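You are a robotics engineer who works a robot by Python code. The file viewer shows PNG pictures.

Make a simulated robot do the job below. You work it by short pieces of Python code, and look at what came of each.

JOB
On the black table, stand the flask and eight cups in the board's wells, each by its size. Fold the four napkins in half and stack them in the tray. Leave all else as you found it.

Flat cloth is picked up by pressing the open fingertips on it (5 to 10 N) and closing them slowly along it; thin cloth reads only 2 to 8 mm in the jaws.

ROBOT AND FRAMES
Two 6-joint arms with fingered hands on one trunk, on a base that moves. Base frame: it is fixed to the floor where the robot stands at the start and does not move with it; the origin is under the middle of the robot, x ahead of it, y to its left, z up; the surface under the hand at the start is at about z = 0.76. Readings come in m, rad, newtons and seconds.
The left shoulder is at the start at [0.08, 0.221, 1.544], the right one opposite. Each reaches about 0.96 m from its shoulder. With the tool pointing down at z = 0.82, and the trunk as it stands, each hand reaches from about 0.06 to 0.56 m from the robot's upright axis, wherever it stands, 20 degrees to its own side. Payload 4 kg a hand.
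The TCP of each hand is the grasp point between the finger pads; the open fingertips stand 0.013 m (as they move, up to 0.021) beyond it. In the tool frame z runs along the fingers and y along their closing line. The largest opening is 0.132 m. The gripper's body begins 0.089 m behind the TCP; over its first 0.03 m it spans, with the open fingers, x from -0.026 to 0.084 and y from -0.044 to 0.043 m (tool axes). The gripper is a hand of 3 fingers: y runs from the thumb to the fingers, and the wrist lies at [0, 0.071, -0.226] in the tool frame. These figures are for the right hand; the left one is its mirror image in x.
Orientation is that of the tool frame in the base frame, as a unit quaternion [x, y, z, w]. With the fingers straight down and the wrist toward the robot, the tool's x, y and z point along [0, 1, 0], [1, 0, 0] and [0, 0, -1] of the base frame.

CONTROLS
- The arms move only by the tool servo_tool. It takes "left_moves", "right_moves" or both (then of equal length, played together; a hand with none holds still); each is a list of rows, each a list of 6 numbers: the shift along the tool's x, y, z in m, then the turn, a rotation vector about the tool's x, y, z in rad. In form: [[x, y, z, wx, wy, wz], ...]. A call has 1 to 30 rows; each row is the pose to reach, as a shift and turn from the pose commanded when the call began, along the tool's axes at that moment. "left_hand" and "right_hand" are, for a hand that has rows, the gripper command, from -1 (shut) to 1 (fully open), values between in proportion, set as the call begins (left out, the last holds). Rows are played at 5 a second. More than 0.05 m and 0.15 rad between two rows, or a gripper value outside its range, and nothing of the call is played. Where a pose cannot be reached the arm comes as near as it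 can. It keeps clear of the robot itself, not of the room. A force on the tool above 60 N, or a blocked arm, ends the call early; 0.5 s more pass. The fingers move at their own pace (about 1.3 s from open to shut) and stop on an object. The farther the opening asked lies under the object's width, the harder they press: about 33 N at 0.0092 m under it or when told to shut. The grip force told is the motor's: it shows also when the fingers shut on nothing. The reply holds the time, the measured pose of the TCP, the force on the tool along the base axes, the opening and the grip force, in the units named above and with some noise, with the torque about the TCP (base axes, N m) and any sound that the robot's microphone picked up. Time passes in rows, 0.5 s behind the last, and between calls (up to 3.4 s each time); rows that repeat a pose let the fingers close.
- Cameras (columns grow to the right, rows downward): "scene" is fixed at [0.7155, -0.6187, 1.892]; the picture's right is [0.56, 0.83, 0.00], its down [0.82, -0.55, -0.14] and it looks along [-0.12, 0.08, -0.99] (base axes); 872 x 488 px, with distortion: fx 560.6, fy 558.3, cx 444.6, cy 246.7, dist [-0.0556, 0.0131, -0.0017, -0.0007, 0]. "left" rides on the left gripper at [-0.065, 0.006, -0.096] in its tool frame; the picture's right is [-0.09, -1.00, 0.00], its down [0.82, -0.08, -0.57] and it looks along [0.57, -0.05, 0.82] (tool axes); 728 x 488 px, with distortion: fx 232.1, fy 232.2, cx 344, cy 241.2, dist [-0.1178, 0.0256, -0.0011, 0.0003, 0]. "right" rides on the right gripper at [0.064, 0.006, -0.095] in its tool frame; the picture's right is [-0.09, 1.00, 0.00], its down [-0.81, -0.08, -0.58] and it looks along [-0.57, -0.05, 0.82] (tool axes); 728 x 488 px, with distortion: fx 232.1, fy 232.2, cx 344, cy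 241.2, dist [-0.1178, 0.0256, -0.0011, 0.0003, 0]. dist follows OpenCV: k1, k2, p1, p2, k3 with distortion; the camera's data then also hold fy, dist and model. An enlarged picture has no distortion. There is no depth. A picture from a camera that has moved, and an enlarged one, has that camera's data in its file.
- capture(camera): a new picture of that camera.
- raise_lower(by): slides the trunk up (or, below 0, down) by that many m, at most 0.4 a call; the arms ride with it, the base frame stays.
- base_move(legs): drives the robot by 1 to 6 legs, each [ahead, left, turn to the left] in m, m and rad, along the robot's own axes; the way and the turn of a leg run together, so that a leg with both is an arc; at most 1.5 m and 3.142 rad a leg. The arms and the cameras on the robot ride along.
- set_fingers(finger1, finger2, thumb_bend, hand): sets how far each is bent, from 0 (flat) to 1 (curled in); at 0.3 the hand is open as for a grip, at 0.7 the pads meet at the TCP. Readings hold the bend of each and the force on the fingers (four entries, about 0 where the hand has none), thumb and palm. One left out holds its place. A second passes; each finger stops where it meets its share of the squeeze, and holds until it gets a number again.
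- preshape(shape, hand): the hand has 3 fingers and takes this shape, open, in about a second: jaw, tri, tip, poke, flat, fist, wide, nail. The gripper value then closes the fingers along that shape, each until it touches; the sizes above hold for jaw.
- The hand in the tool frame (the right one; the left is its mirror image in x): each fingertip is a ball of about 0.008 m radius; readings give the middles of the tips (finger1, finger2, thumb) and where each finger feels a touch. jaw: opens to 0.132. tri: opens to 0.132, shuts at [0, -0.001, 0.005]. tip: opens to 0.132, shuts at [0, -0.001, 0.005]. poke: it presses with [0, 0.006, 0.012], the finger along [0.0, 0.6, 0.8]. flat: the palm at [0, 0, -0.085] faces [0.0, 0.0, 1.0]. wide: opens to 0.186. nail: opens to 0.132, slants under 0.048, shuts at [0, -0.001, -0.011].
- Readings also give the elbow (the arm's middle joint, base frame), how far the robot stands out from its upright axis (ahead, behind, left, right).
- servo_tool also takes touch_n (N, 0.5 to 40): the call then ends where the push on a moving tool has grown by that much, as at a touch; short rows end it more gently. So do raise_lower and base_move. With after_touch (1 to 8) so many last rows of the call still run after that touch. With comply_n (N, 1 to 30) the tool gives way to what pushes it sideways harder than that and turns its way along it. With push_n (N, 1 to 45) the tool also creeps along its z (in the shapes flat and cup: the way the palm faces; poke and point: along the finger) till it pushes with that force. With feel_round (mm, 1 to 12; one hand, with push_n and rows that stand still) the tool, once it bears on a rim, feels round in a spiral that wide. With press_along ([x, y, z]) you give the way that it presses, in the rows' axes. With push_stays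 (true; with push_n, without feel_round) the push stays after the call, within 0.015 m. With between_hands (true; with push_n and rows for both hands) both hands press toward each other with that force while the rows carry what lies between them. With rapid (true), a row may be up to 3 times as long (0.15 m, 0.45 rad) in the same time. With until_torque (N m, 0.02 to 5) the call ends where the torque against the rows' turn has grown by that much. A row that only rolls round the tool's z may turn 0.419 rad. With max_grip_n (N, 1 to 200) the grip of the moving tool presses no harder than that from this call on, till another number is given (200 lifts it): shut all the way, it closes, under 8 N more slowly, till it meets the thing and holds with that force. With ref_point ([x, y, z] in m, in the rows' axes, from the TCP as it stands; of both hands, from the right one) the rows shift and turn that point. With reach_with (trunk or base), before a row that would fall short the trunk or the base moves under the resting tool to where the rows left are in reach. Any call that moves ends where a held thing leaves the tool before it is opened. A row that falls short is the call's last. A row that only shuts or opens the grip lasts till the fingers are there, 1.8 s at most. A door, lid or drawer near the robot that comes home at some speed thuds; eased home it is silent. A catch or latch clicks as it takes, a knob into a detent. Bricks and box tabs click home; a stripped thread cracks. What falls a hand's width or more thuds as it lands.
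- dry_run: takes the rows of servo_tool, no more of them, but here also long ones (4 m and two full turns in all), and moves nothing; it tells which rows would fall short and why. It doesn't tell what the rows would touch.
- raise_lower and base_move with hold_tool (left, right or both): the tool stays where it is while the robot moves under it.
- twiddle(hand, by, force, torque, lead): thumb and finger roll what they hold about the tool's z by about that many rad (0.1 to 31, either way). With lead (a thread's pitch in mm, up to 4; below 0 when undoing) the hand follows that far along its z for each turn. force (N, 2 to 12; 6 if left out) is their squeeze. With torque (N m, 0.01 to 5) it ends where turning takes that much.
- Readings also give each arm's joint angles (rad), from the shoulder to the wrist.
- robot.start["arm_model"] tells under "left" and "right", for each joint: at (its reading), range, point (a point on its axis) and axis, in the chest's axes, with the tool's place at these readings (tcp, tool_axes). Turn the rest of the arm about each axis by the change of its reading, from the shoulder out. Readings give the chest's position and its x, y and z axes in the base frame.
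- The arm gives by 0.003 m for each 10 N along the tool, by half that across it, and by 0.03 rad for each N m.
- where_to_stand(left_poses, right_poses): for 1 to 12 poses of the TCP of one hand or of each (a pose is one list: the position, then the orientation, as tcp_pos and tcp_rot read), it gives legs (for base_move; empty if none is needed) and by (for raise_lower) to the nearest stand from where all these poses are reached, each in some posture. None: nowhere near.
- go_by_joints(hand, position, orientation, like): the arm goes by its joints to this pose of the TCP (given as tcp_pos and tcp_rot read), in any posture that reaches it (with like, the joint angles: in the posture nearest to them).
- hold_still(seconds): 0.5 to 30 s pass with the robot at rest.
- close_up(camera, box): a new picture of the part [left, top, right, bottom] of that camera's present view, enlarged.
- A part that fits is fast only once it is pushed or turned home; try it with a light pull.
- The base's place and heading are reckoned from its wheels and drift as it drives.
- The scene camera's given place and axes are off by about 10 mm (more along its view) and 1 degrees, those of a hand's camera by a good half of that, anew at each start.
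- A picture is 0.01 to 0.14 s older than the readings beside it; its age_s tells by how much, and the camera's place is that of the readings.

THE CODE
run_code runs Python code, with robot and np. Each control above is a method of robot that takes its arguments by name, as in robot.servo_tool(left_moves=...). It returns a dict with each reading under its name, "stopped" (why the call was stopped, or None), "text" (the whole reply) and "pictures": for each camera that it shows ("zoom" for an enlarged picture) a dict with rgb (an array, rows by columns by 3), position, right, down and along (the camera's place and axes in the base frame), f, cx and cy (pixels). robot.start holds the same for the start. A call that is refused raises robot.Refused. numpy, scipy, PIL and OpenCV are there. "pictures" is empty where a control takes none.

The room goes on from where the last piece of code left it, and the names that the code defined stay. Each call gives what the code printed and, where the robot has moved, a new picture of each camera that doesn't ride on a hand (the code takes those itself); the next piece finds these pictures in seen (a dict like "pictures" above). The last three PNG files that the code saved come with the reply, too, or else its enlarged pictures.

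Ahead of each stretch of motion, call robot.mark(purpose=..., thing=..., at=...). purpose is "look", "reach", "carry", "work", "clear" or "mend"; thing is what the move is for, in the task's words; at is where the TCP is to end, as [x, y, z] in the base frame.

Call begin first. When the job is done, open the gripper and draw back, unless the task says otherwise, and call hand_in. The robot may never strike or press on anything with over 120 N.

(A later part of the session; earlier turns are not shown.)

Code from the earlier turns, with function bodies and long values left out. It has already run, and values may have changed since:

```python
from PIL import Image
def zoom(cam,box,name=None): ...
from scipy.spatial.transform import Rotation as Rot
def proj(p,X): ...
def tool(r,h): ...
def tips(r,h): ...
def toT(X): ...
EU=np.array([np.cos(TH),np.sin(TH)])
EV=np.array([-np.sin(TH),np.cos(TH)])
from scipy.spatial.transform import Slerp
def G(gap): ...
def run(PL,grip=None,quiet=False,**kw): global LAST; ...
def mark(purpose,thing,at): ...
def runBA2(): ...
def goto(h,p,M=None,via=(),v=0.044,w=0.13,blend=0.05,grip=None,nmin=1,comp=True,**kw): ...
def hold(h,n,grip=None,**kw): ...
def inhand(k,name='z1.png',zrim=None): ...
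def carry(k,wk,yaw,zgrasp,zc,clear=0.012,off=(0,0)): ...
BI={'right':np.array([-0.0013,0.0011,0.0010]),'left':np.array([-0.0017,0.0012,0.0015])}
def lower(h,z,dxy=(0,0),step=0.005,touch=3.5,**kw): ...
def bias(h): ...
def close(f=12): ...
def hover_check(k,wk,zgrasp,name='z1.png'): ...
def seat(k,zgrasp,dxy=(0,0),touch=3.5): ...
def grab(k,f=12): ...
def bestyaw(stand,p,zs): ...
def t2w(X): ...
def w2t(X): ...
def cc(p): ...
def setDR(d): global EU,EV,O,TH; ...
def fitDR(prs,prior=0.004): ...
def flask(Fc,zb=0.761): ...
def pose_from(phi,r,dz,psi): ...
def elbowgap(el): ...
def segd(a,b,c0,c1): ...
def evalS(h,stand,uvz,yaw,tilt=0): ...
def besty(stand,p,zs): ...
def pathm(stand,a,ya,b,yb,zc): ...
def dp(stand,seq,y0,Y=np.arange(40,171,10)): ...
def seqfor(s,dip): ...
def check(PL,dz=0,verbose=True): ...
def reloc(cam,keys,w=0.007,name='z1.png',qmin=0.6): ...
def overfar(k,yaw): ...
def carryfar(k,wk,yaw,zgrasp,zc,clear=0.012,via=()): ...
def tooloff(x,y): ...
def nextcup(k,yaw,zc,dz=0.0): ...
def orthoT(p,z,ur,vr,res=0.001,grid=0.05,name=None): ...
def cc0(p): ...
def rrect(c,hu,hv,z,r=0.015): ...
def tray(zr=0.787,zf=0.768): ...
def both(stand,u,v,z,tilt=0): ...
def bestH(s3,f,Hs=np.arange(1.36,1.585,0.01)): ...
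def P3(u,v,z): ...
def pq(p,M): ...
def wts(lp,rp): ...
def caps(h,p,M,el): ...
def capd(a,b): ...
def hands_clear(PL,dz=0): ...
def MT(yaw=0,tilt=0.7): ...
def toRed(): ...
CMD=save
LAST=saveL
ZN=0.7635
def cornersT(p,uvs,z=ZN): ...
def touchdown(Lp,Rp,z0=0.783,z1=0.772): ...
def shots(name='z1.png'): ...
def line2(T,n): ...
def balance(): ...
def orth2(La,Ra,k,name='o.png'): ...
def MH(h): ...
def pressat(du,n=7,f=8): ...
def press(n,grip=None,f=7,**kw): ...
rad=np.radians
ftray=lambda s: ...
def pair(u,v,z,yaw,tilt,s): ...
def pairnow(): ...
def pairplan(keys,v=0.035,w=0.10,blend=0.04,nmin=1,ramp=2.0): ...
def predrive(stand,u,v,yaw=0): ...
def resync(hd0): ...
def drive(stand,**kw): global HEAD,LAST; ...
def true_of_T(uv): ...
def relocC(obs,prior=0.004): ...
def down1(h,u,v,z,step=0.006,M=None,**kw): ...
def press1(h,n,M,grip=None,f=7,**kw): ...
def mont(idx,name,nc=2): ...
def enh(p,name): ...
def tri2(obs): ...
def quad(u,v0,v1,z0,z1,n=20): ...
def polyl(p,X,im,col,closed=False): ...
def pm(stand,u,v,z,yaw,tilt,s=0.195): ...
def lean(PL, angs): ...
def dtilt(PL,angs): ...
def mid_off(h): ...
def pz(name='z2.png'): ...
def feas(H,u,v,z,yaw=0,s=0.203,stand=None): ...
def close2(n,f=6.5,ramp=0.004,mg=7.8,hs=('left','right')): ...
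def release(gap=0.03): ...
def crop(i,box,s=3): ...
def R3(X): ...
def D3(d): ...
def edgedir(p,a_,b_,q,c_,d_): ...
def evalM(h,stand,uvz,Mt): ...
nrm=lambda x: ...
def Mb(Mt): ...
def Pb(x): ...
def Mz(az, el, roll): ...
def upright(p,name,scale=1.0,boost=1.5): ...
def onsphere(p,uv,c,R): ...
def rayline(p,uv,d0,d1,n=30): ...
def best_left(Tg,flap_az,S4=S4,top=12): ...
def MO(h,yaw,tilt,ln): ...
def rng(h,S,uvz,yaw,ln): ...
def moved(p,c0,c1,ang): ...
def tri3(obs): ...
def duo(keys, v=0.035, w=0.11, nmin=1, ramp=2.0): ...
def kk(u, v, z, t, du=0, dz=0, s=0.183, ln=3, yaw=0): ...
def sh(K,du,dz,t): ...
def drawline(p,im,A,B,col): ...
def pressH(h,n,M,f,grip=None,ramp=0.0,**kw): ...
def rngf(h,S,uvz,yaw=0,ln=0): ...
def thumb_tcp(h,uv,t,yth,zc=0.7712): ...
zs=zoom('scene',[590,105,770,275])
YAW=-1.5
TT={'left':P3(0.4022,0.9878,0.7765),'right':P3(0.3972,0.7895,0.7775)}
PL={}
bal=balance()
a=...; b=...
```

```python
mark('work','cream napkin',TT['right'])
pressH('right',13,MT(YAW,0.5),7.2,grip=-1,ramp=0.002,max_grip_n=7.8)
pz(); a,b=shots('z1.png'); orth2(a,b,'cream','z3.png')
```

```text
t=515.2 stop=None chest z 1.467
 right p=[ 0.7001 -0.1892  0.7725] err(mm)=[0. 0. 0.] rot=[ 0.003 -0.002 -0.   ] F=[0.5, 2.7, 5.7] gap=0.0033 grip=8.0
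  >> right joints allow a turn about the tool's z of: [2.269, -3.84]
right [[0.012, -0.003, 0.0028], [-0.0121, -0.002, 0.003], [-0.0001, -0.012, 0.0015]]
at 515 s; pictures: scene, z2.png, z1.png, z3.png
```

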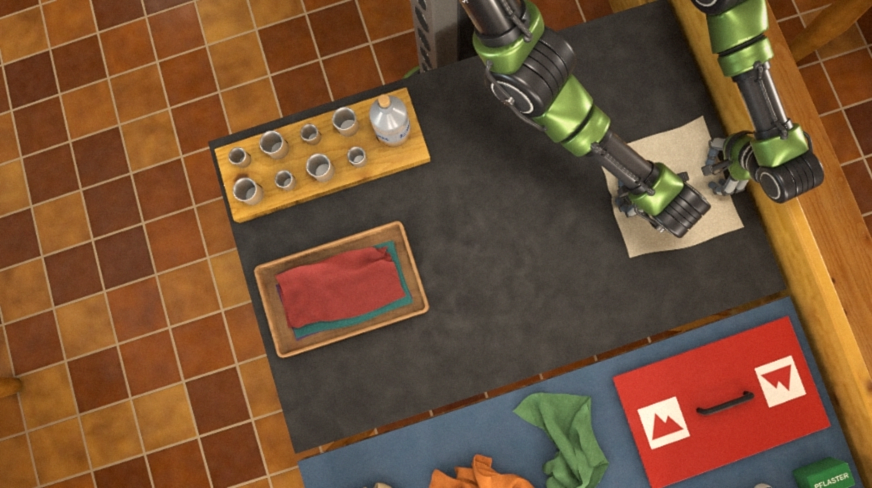

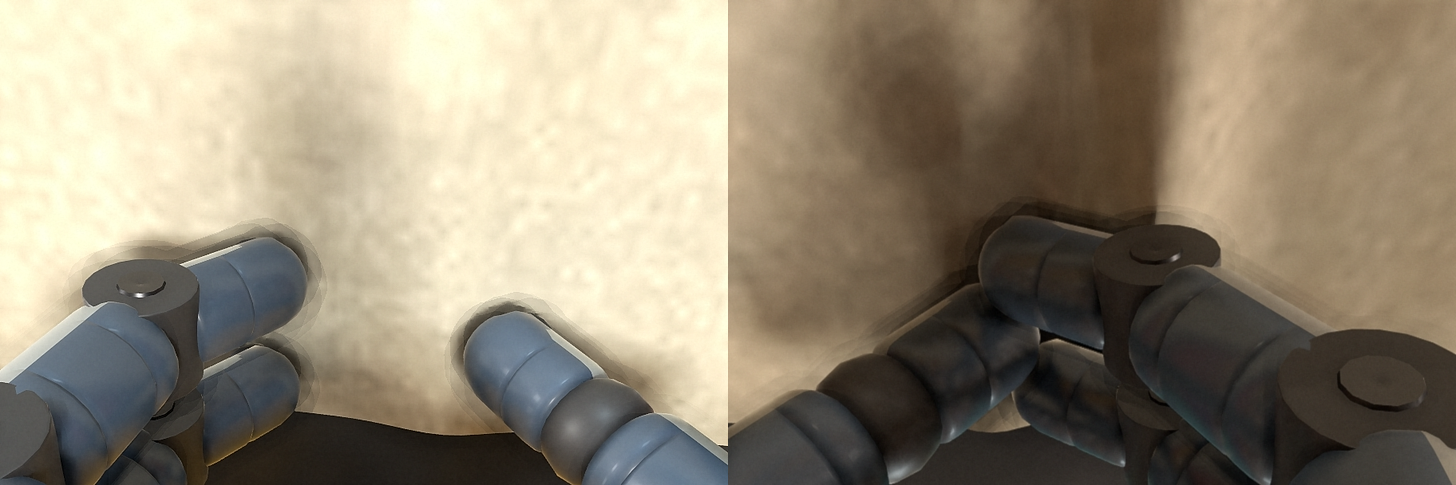

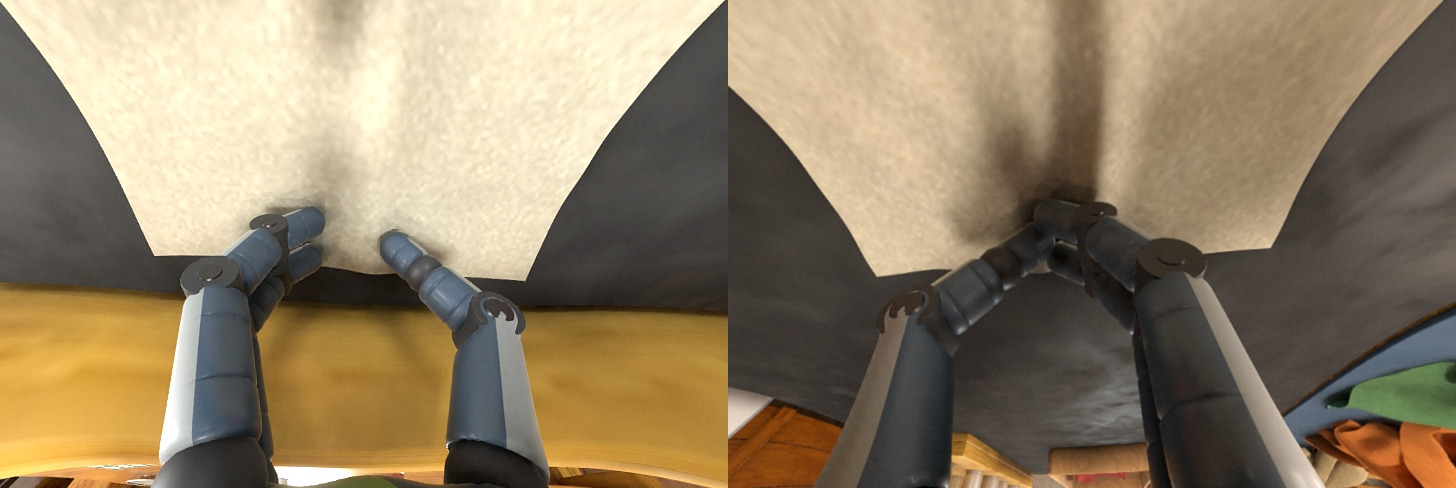

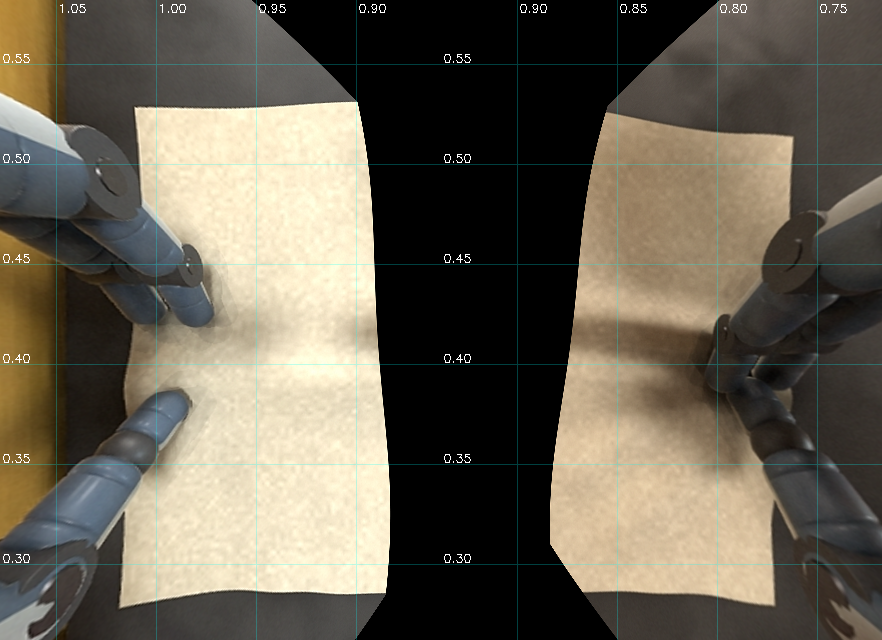

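```python
def thumbpinch(h,t,f,adv=0.0145,n=14,nc=9,ramp=0.0025,yaw=None):
    yaw=YAW if yaw is None else yaw
    p0,M0=CMD[h]; M=MT(yaw,t); th=np.array([0,-0.0238,0.012])
    p1=p0+M0@th-M@th                      # turn about the thumb's contact
    r=run({h:[((p0+p1)/2,Slerp([0,1],Rot.from_matrix([M0,M]))(0.5).as_matrix()),(p1,M),(p1,M),(p1,M)]},push_n=f)
    z=tool(r,h)[0][2]; p1=np.array([*p1[:2],z-0.0012]); CMD[h]=(p1,M); print(h,r[h+'_fingertips'],tips(r,h)[:,2])
    d=M[:,1]*[1,1,0]
    A={h:[(p1+d*adv*min(1,(i+1)/nc)-[0,0,(ramp+adv*np.sin(rad(t)))*min(1,(i+1)/nc)],M) for i in range(n)]}
    r=run(A,grip={h:-1},push_n=f,max_grip_n=7.8)
    p,Mm=tool(r,h); CMD[h]=(p-BI[h]*[1,1,0],Mm) if (r['stopped'] and 'measured' in r['stopped']) else (np.array([*A[h][-1][0][:2],p[2]-0.0012]),M)
    print(h,r[h+'_fingertips'],toT(tips(r,h)),tips(r,h)[:,2]); return r
mark('work','cream napkin',P3(0.418,0.9875,0.774))
thumbpinch('left',4,3.3)
pz(); a,b=shots('z1.png'); orth2(a,b,'cream','z3.png')
```

```text
t=516.1 stop=None chest z 1.467
 left p=[ 0.7592 -0.0009  0.7759] err(mm)=[0. 0. 0.] rot=[0.003 0.004 0.004] F=[-2.9, 0.8, 5.1] gap=0.0307 grip=0.0
  >> left joints allow a turn about the tool's z of: [2.793, -3.316]
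left [[-0.0122, 0.0246, 0.0059], [0.0116, 0.0237, 0.006], [0.0006, -0.024, 0.0043]] [0.7716 0.7715 0.77  ]
t=519.1 stop=None chest z 1.467
 left p=[ 0.7718 -0.0049  0.7759] err(mm)=[0. 0. 0.] rot=[0.002 0.001 0.004] F=[-3.9, 0.0, 3.1] gap=0.0000 grip=7.8
  >> left joints allow a turn about the tool's z of: [2.793, -3.316]
left [[-0.0112, -0.0001, 0.0053], [0.0115, 0.0011, 0.005], [0.0001, -0.0073, 0.0032]] [[0.4156 0.9761]
 [0.4173 0.9988]
 [0.4086 0.9875]] [0.7706 0.771  0.7722]
at 519 s; pictures: scene, z2.png, z1.png, z3.png
```

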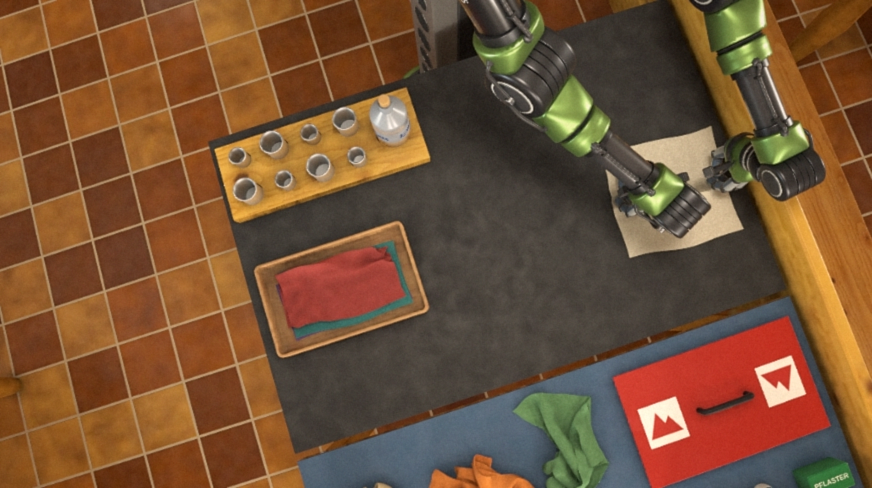

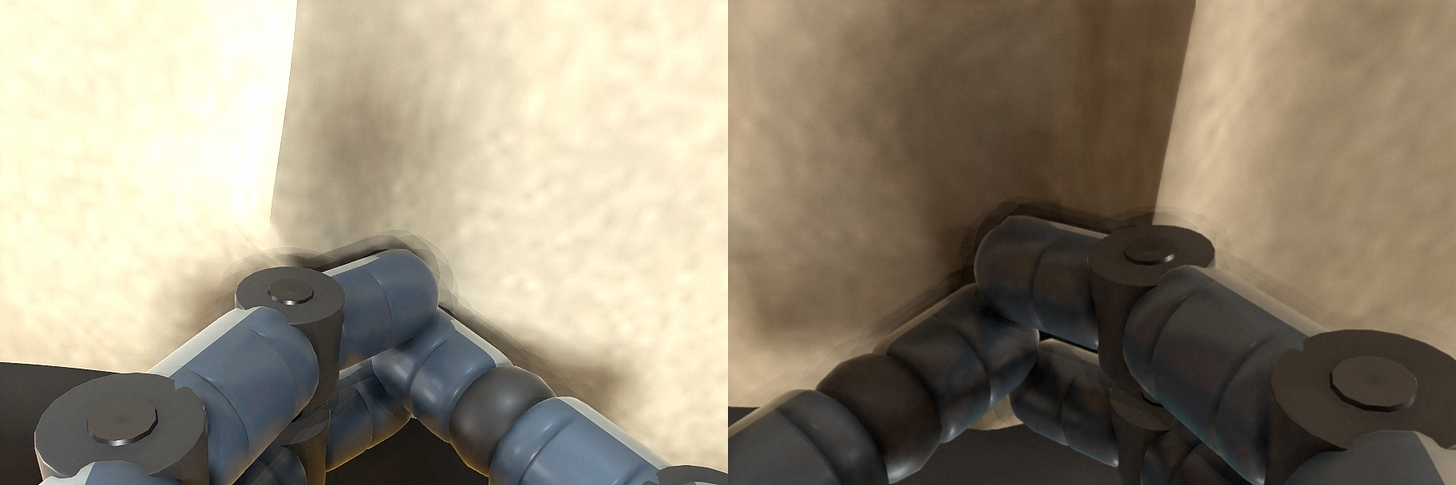

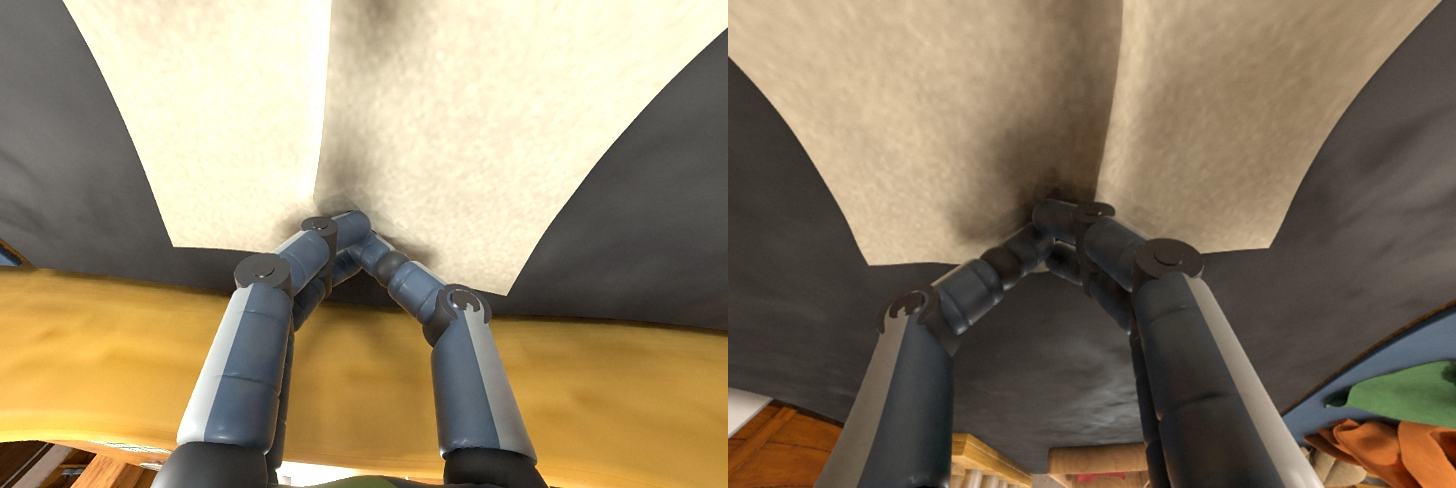

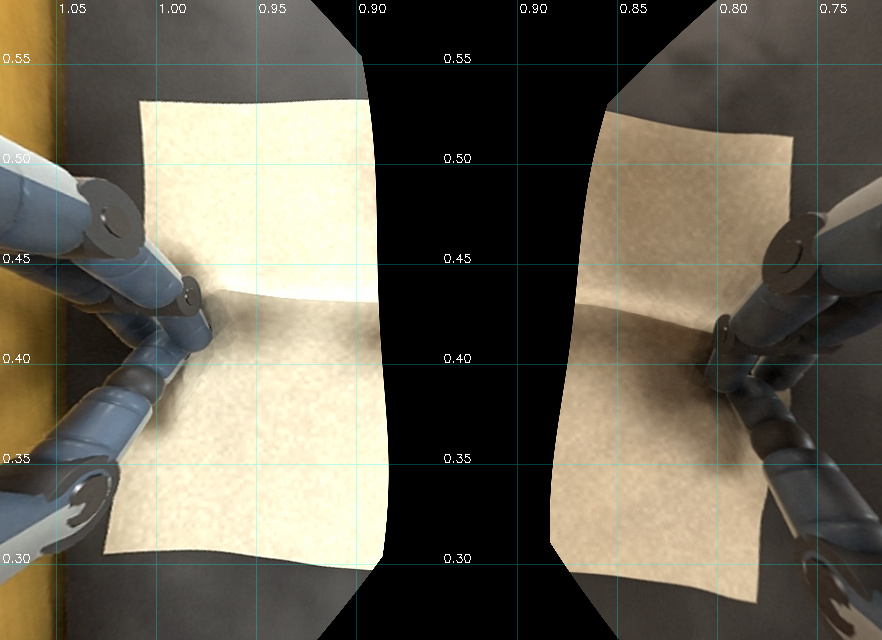

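```python
YAW=5; 
L0=[*R3(CMD['left'][0]),-1.5,4,0]; R0=[*R3(CMD['right'][0]),-1.5,0.5,0]; print(L0,R0)
keys=[L0+R0,[L0[0],L0[1],0.784,-1.5,4,0, R0[0],R0[1],0.783,-1.5,1,0],[L0[0]+0.007,L0[1],0.797,1,4,0, R0[0]+0.005,R0[1],0.797,1,2,0],[0.4395,0.987,0.798,5,3,0, 0.414,0.79,0.798,5,2,0]]
PL=duo(keys,v=0.012,w=0.08)
if check(PL) and hands_clear(PL):
    mark('mend','cream napkin, pinch the ruck',Pb(keys[-1][:3]))
    run(PL,grip={'left':G(0.008),'right':G(0.009)})
    pz(); a,b=shots('z1.png'); orth2(a,b,'cream','z3.png')
```

```text
[np.float64(0.417103056690283), np.float64(0.9877855341352654), np.float64(0.7747), -1.5, 4, 0] [np.float64(0.39760786348137195), np.float64(0.7897436685111108), np.float64(0.7713), -1.5, 0.5, 0]
spacing [0.199 0.199 0.199 0.199 0.199 0.199]
left rows 6 margins [1.82 1.56 0.77 2.74 0.04 2.8 ] dmax 0.689 dq 0.07 elbowgap 0.268 flask 0.497
right rows 6 margins [1.4  1.57 0.76 2.43 0.13 2.31] dmax 0.690 dq 0.06 elbowgap 0.233 flask 0.211
hand-hand 0.027  hand-flask 0.219  zmin 0.775 vmax 0.988
t=520.8 stop=None chest z 1.467
 left p=[ 0.7946 -0.0122  0.7975] err(mm)=[-0.  -0.3 -0.5] rot=[ 0.005 -0.002  0.   ] F=[-1.8, 0.6, -2.3] gap=0.0085 grip=0.0
 right p=[ 0.716  -0.1932  0.7974] err(mm)=[ 1.1  0.6 -0.6] rot=[0.003 0.    0.   ] F=[0.5, 1.8, 1.6] gap=0.0093 grip=0.1
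  >> left joints allow a turn about the tool's z of: [2.967, -3.142] | right joints allow a turn about the tool's z of: [2.269, -3.665]
at 521 s; pictures: scene, z2.png, z1.png, z3.png
```

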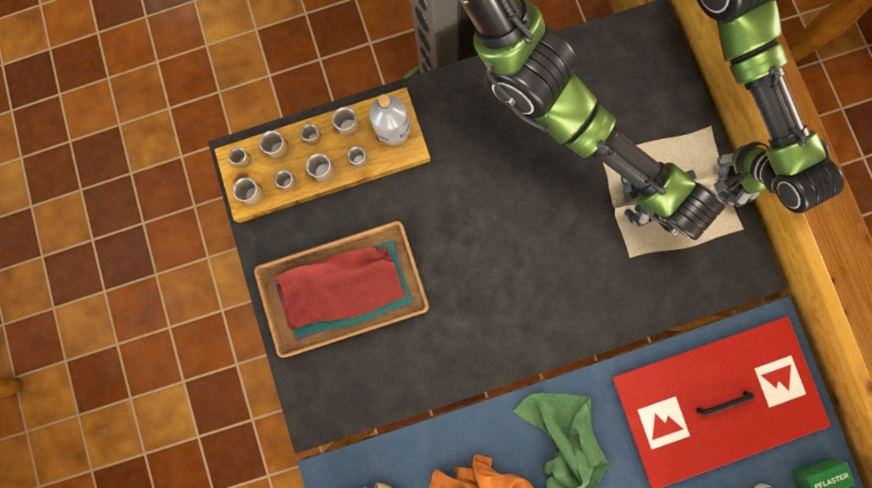

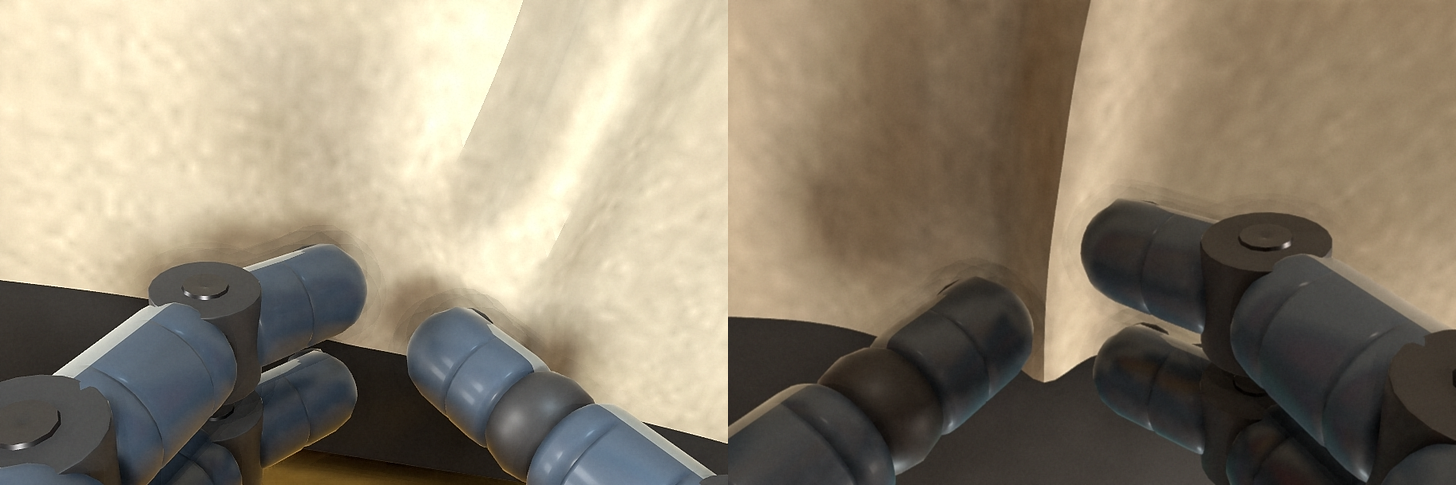

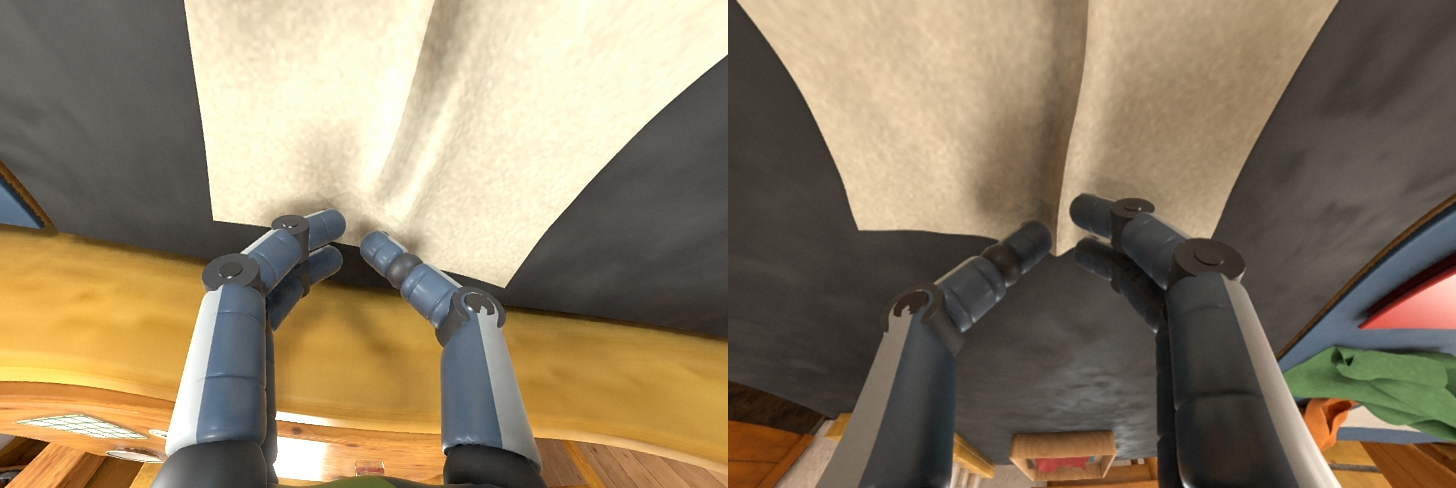

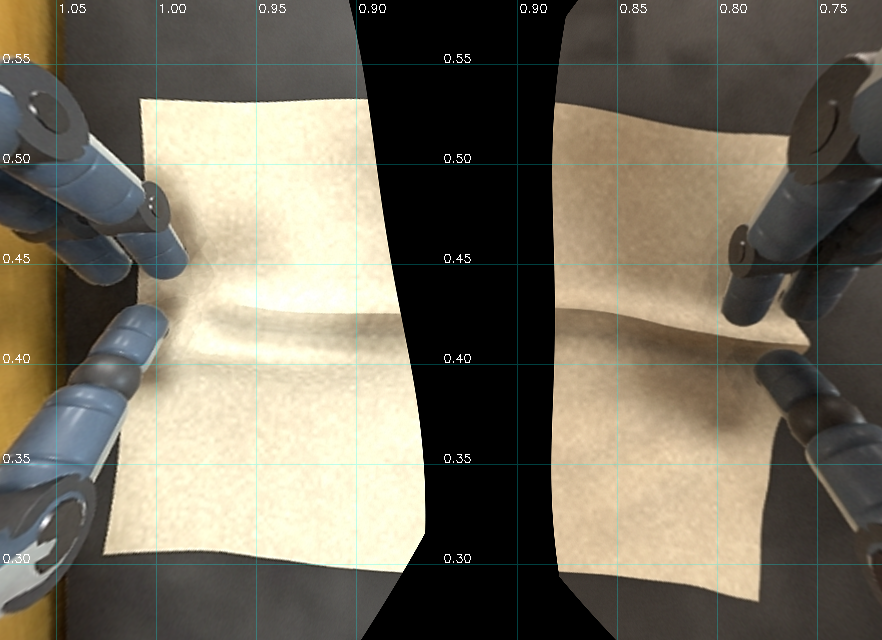

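```python
zs=zoom('scene',[675,135,755,225]); zs['cam']='scene'; Image.fromarray(zs['rgb']).save('z2.png')
zl=zoom('left',[310,130,480,300]); zl['cam']='left'; Image.fromarray((255*(zl['rgb']/255.)**(3)).astype(np.uint8)).save('z1.png')
im=orthoT(cc(zs),0.77,(0.36,0.48),(0.90,1.04),res=0.0002,grid=0.02); Image.fromarray(im).save('z3.png')
```

```text
at 521 s; pictures: z2.png, z1.png, z3.png
```

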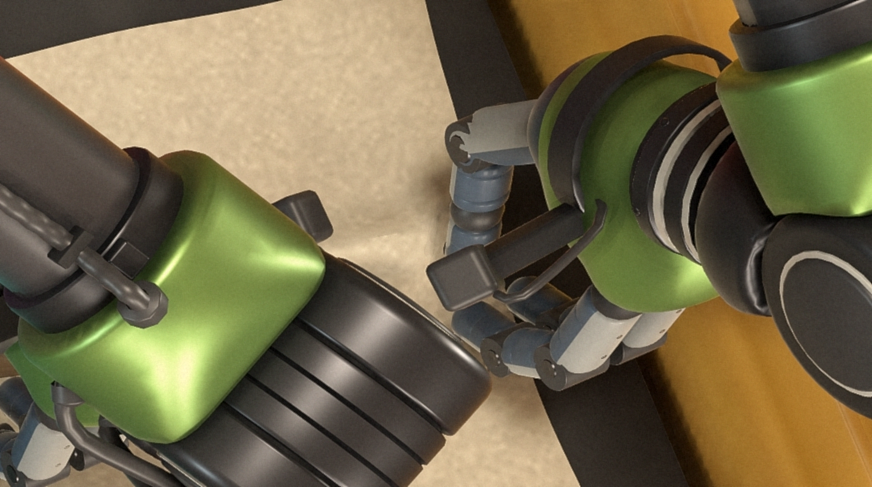

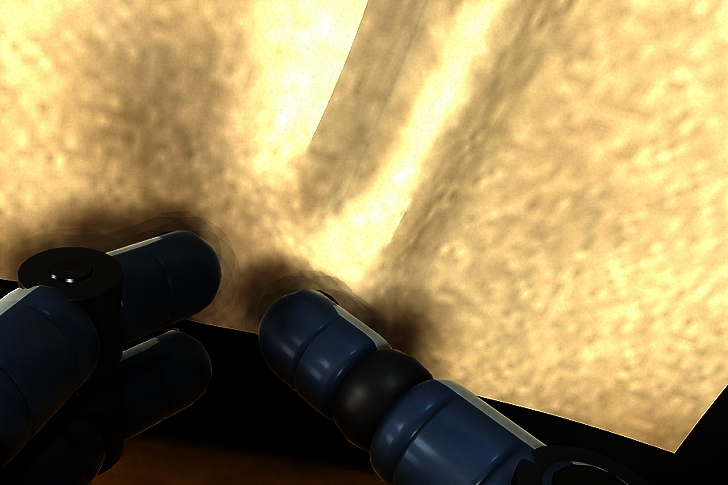

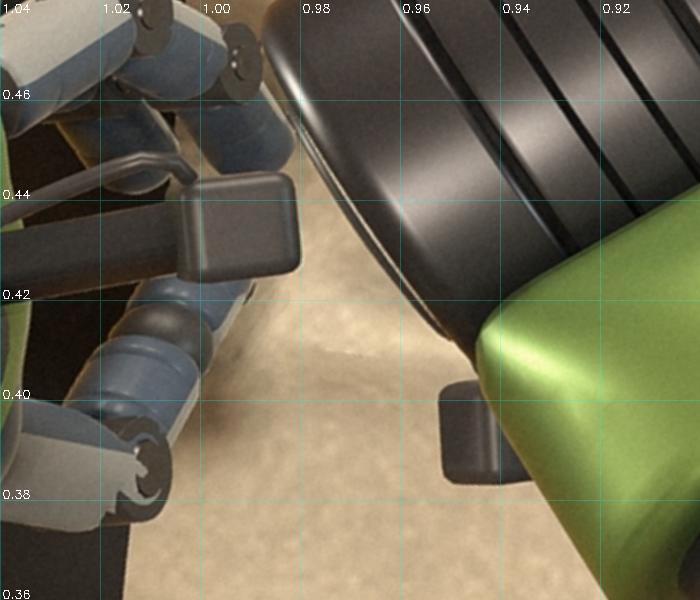

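```python
YAW=-6
tgt=P3(0.4115,0.793,0.7765)-BI['right']; p0,M0=CMD['right']; M1=MT(-6,0.6); sl=Slerp([0,1],Rot.from_matrix([M0,M1]))
PL={'right':[(p0+(tgt-p0)*[f_,f_,g],sl(r_).as_matrix()) for f_,g,r_ in ((0.4,0.05,0.35),(0.9,0.3,0.7),(1,0.65,1),(1,0.92,1),(1,1,1))]}
if check(PL) and hands_clear(PL):
    mark('reach','cream napkin',tgt)
    run(PL,grip={'right':G(0.027)})
    z0=zoom('right',[260,150,440,290])
    mark('work','cream napkin',tgt)
    pressH('right',12,M1,4.0,grip=-1,ramp=0.001,max_grip_n=7.8)
    z1=zoom('right',[260,150,440,290]); Image.fromarray((255*(np.hstack([z0['rgb'],z1['rgb']])/255.)**(1/1.4)).astype(np.uint8)).save('z2.png')
    a,b=shots('z1.png'); orth2(a,b,'cream','z3.png')
```

```text
right rows 5 margins [1.41 1.61 0.72 2.4  0.15 2.26] dmax 0.694 dq 0.05 elbowgap 0.245 flask 0.225
hand-hand 0.028  hand-flask 0.232  zmin 0.777 vmax 0.987
t=522.4 stop=None chest z 1.467
 right p=[ 0.7148 -0.1897  0.7763] err(mm)=[ 2.   0.1 -1. ] rot=[ 0.003 -0.    -0.002] F=[0.6, 1.8, 1.7] gap=0.0269 grip=0.0
  >> right joints allow a turn about the tool's z of: [2.094, -3.84]
t=525.9 stop=None chest z 1.467
 right p=[ 0.7149 -0.1892  0.7761] err(mm)=[0. 0. 0.] rot=[ 0.003 -0.    -0.002] F=[1.5, 1.3, 4.6] gap=0.0000 grip=7.2
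  >> right joints allow a turn about the tool's z of: [2.094, -3.84]
right [[0.012, 0.0035, 0.0069], [-0.0114, 0.0038, 0.0062], [0.0002, -0.009, 0.0041]]
at 526 s; pictures: scene, z2.png, z1.png, z3.png
```

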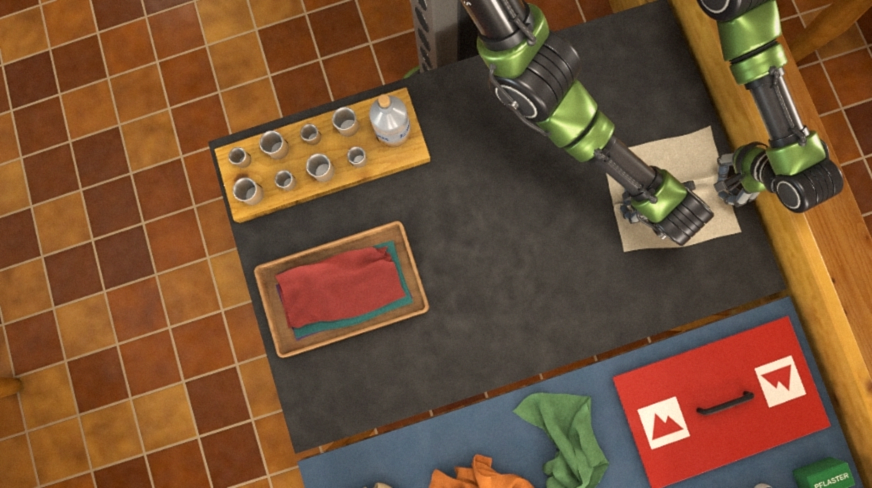

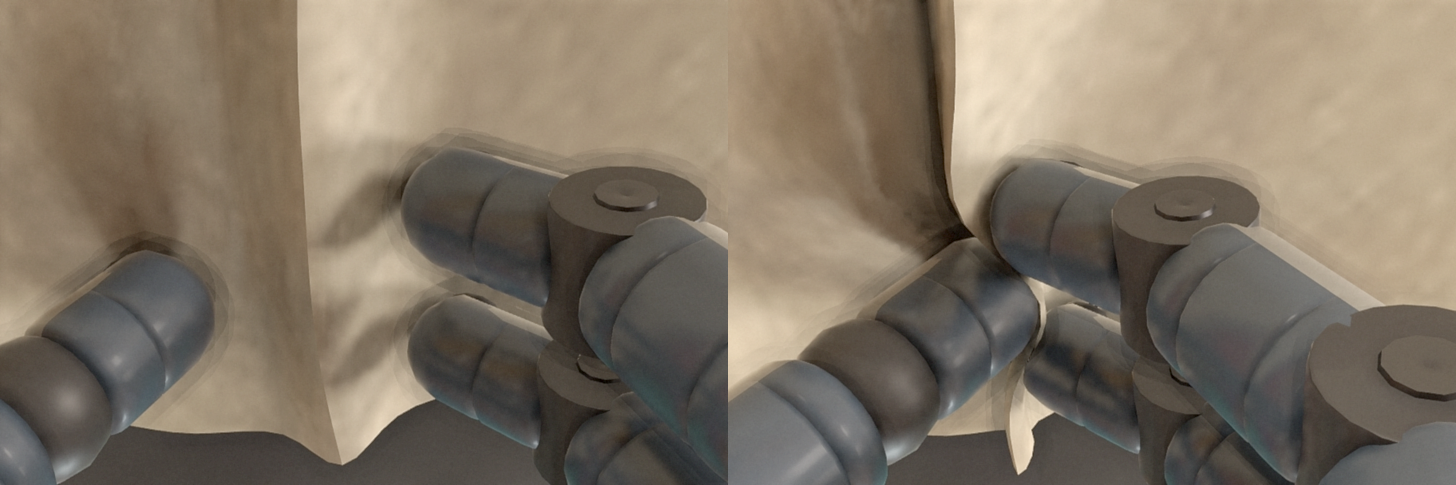

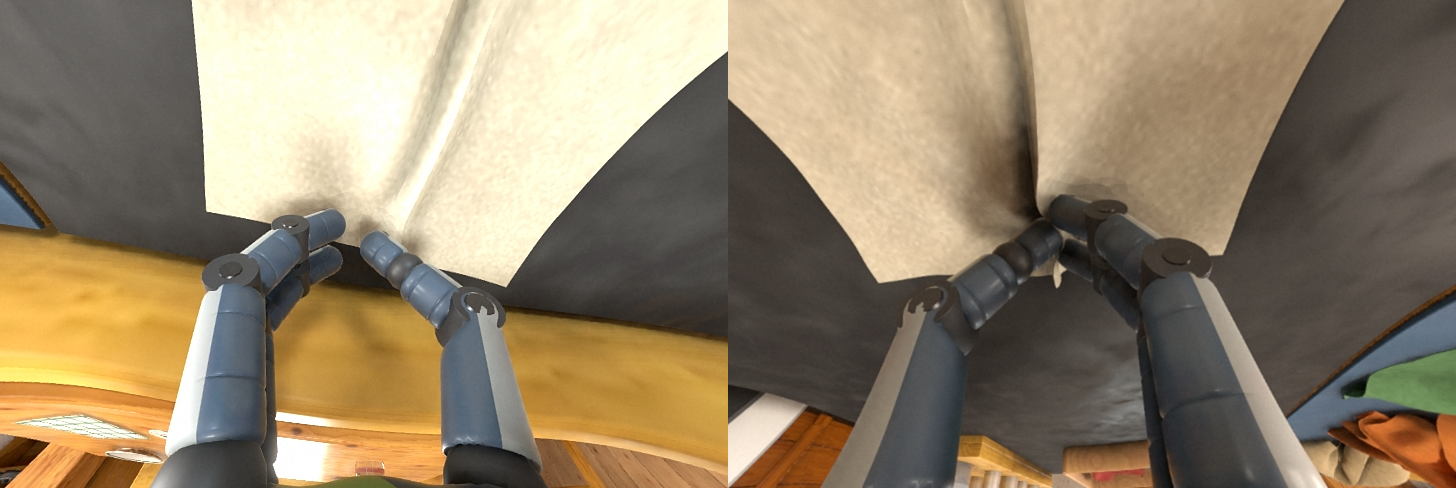

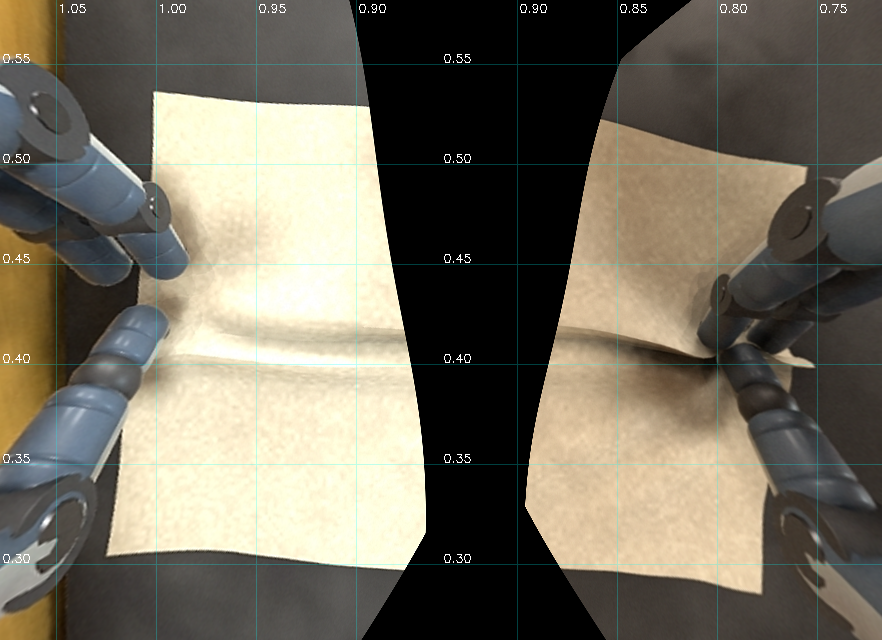

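```python
p0,M0=CMD['right']; d=np.r_[EU*0.016+EV*0.002,0]
PL={'right':[(np.array([*(p0+d*f_)[:2],z_]),MT(-6+3*f_,0.6+5*f_)) for f_,z_ in ((0,0.777),(0.05,0.781),(0.2,0.789),(0.45,0.80),(0.7,0.812),(0.9,0.821),(1,0.825))]}
if check(PL) and hands_clear(PL):
    mark('work','cream napkin',PL['right'][-1][0])
    run(PL); print(LAST['right_fingertips'])
    pz(); a,b=shots('z1.png'); orth2(a,b,'cream','z3.png')
```

```text
right rows 7 margins [1.41 1.56 0.72 2.4  0.12 2.24] dmax 0.695 dq 0.07 elbowgap 0.233 flask 0.210
hand-hand 0.025  hand-flask 0.217  zmin 0.777 vmax 0.987
t=527.8 stop=None chest z 1.467
 right p=[ 0.7305 -0.1925  0.8259] err(mm)=[ 1.7 -0.1  0.9] rot=[ 0.001  0.001 -0.005] F=[0.4, 2.0, 0.9] gap=0.0000 grip=7.5
  >> right joints allow a turn about the tool's z of: [2.094, -0.524]
[[0.012, 0.0035, 0.0069], [-0.0114, 0.0038, 0.0062], [0.0002, -0.009, 0.0041]]
at 528 s; pictures: scene, z2.png, z1.png, z3.png
```

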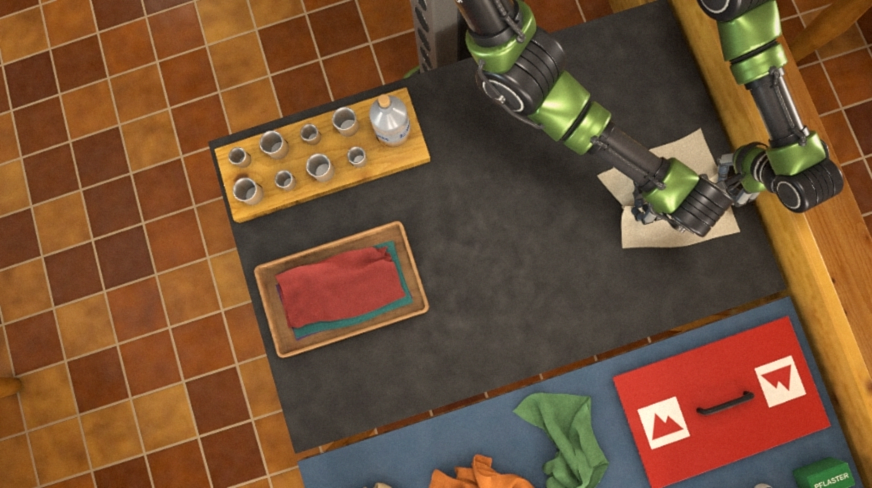

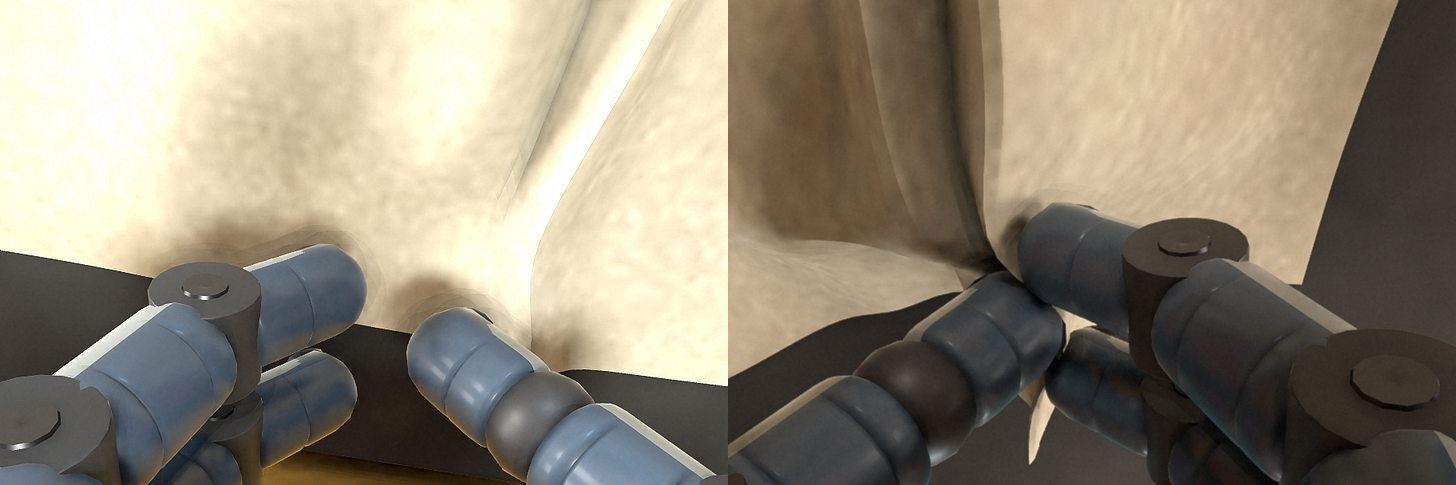

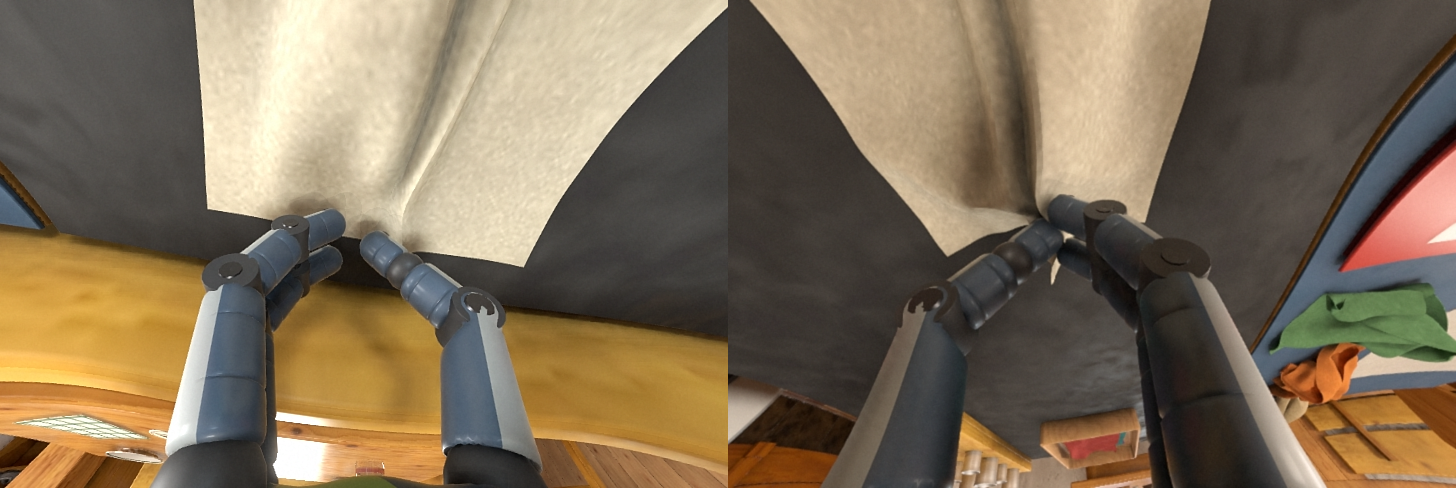

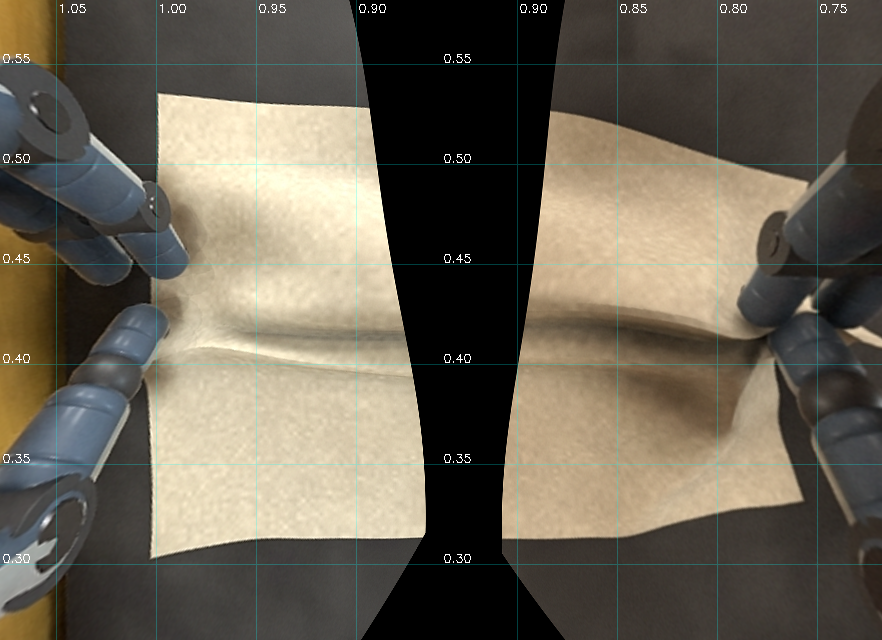

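```python
YAW=0
p0,M0=CMD['left']; M1=MT(0,1.5); sl=Slerp([0,1],Rot.from_matrix([M0,M1]))
pts=[(0.440,0.983,0.7975,0.3),(0.441,0.978,0.795,0.7),(0.440,0.976,0.789,1),(0.437,0.976,0.783,1),(0.434,0.976,0.7785,1),(0.433,0.976,0.777,1)]
PL={'left':[(P3(u,v,z_)-BI['left'],sl(r_).as_matrix()) for u,v,z_,r_ in pts]}
if check(PL) and hands_clear(PL):
    mark('reach','cream napkin',PL['left'][-1][0])
    run(PL,grip={'left':G(0.027)})
    print(toT(tips(LAST,'left')),tips(LAST,'left')[:,2])
    zl=zoom('left',[250,130,480,300]); zl['cam']='left'; Image.fromarray((255*(zl['rgb']/255.)**(2)).astype(np.uint8)).save('z2.png')
    a,b=shots('z1.png'); orth2(a,b,'cream','z3.png')
```

```text
left rows 6 margins [1.8  1.64 0.67 2.77 0.05 2.86] dmax 0.700 dq 0.05 elbowgap 0.294 flask 0.508
hand-hand 0.021  hand-flask 0.217  zmin 0.778 vmax 0.983
t=529.5 stop=None chest z 1.467
 left p=[ 0.7844 -0.0203  0.7767] err(mm)=[-0.4 -0.2 -1.3] rot=[0.001 0.    0.001] F=[-1.9, 0.2, -1.7] gap=0.0269 grip=0.0
  >> left joints allow a turn about the tool's z of: [2.793, -3.142]
[[0.4538 0.964 ]
 [0.4535 0.9872]
 [0.4097 0.9755]] [0.7717 0.7718 0.7721]
at 529 s; pictures: scene, z2.png, z1.png, z3.png
```

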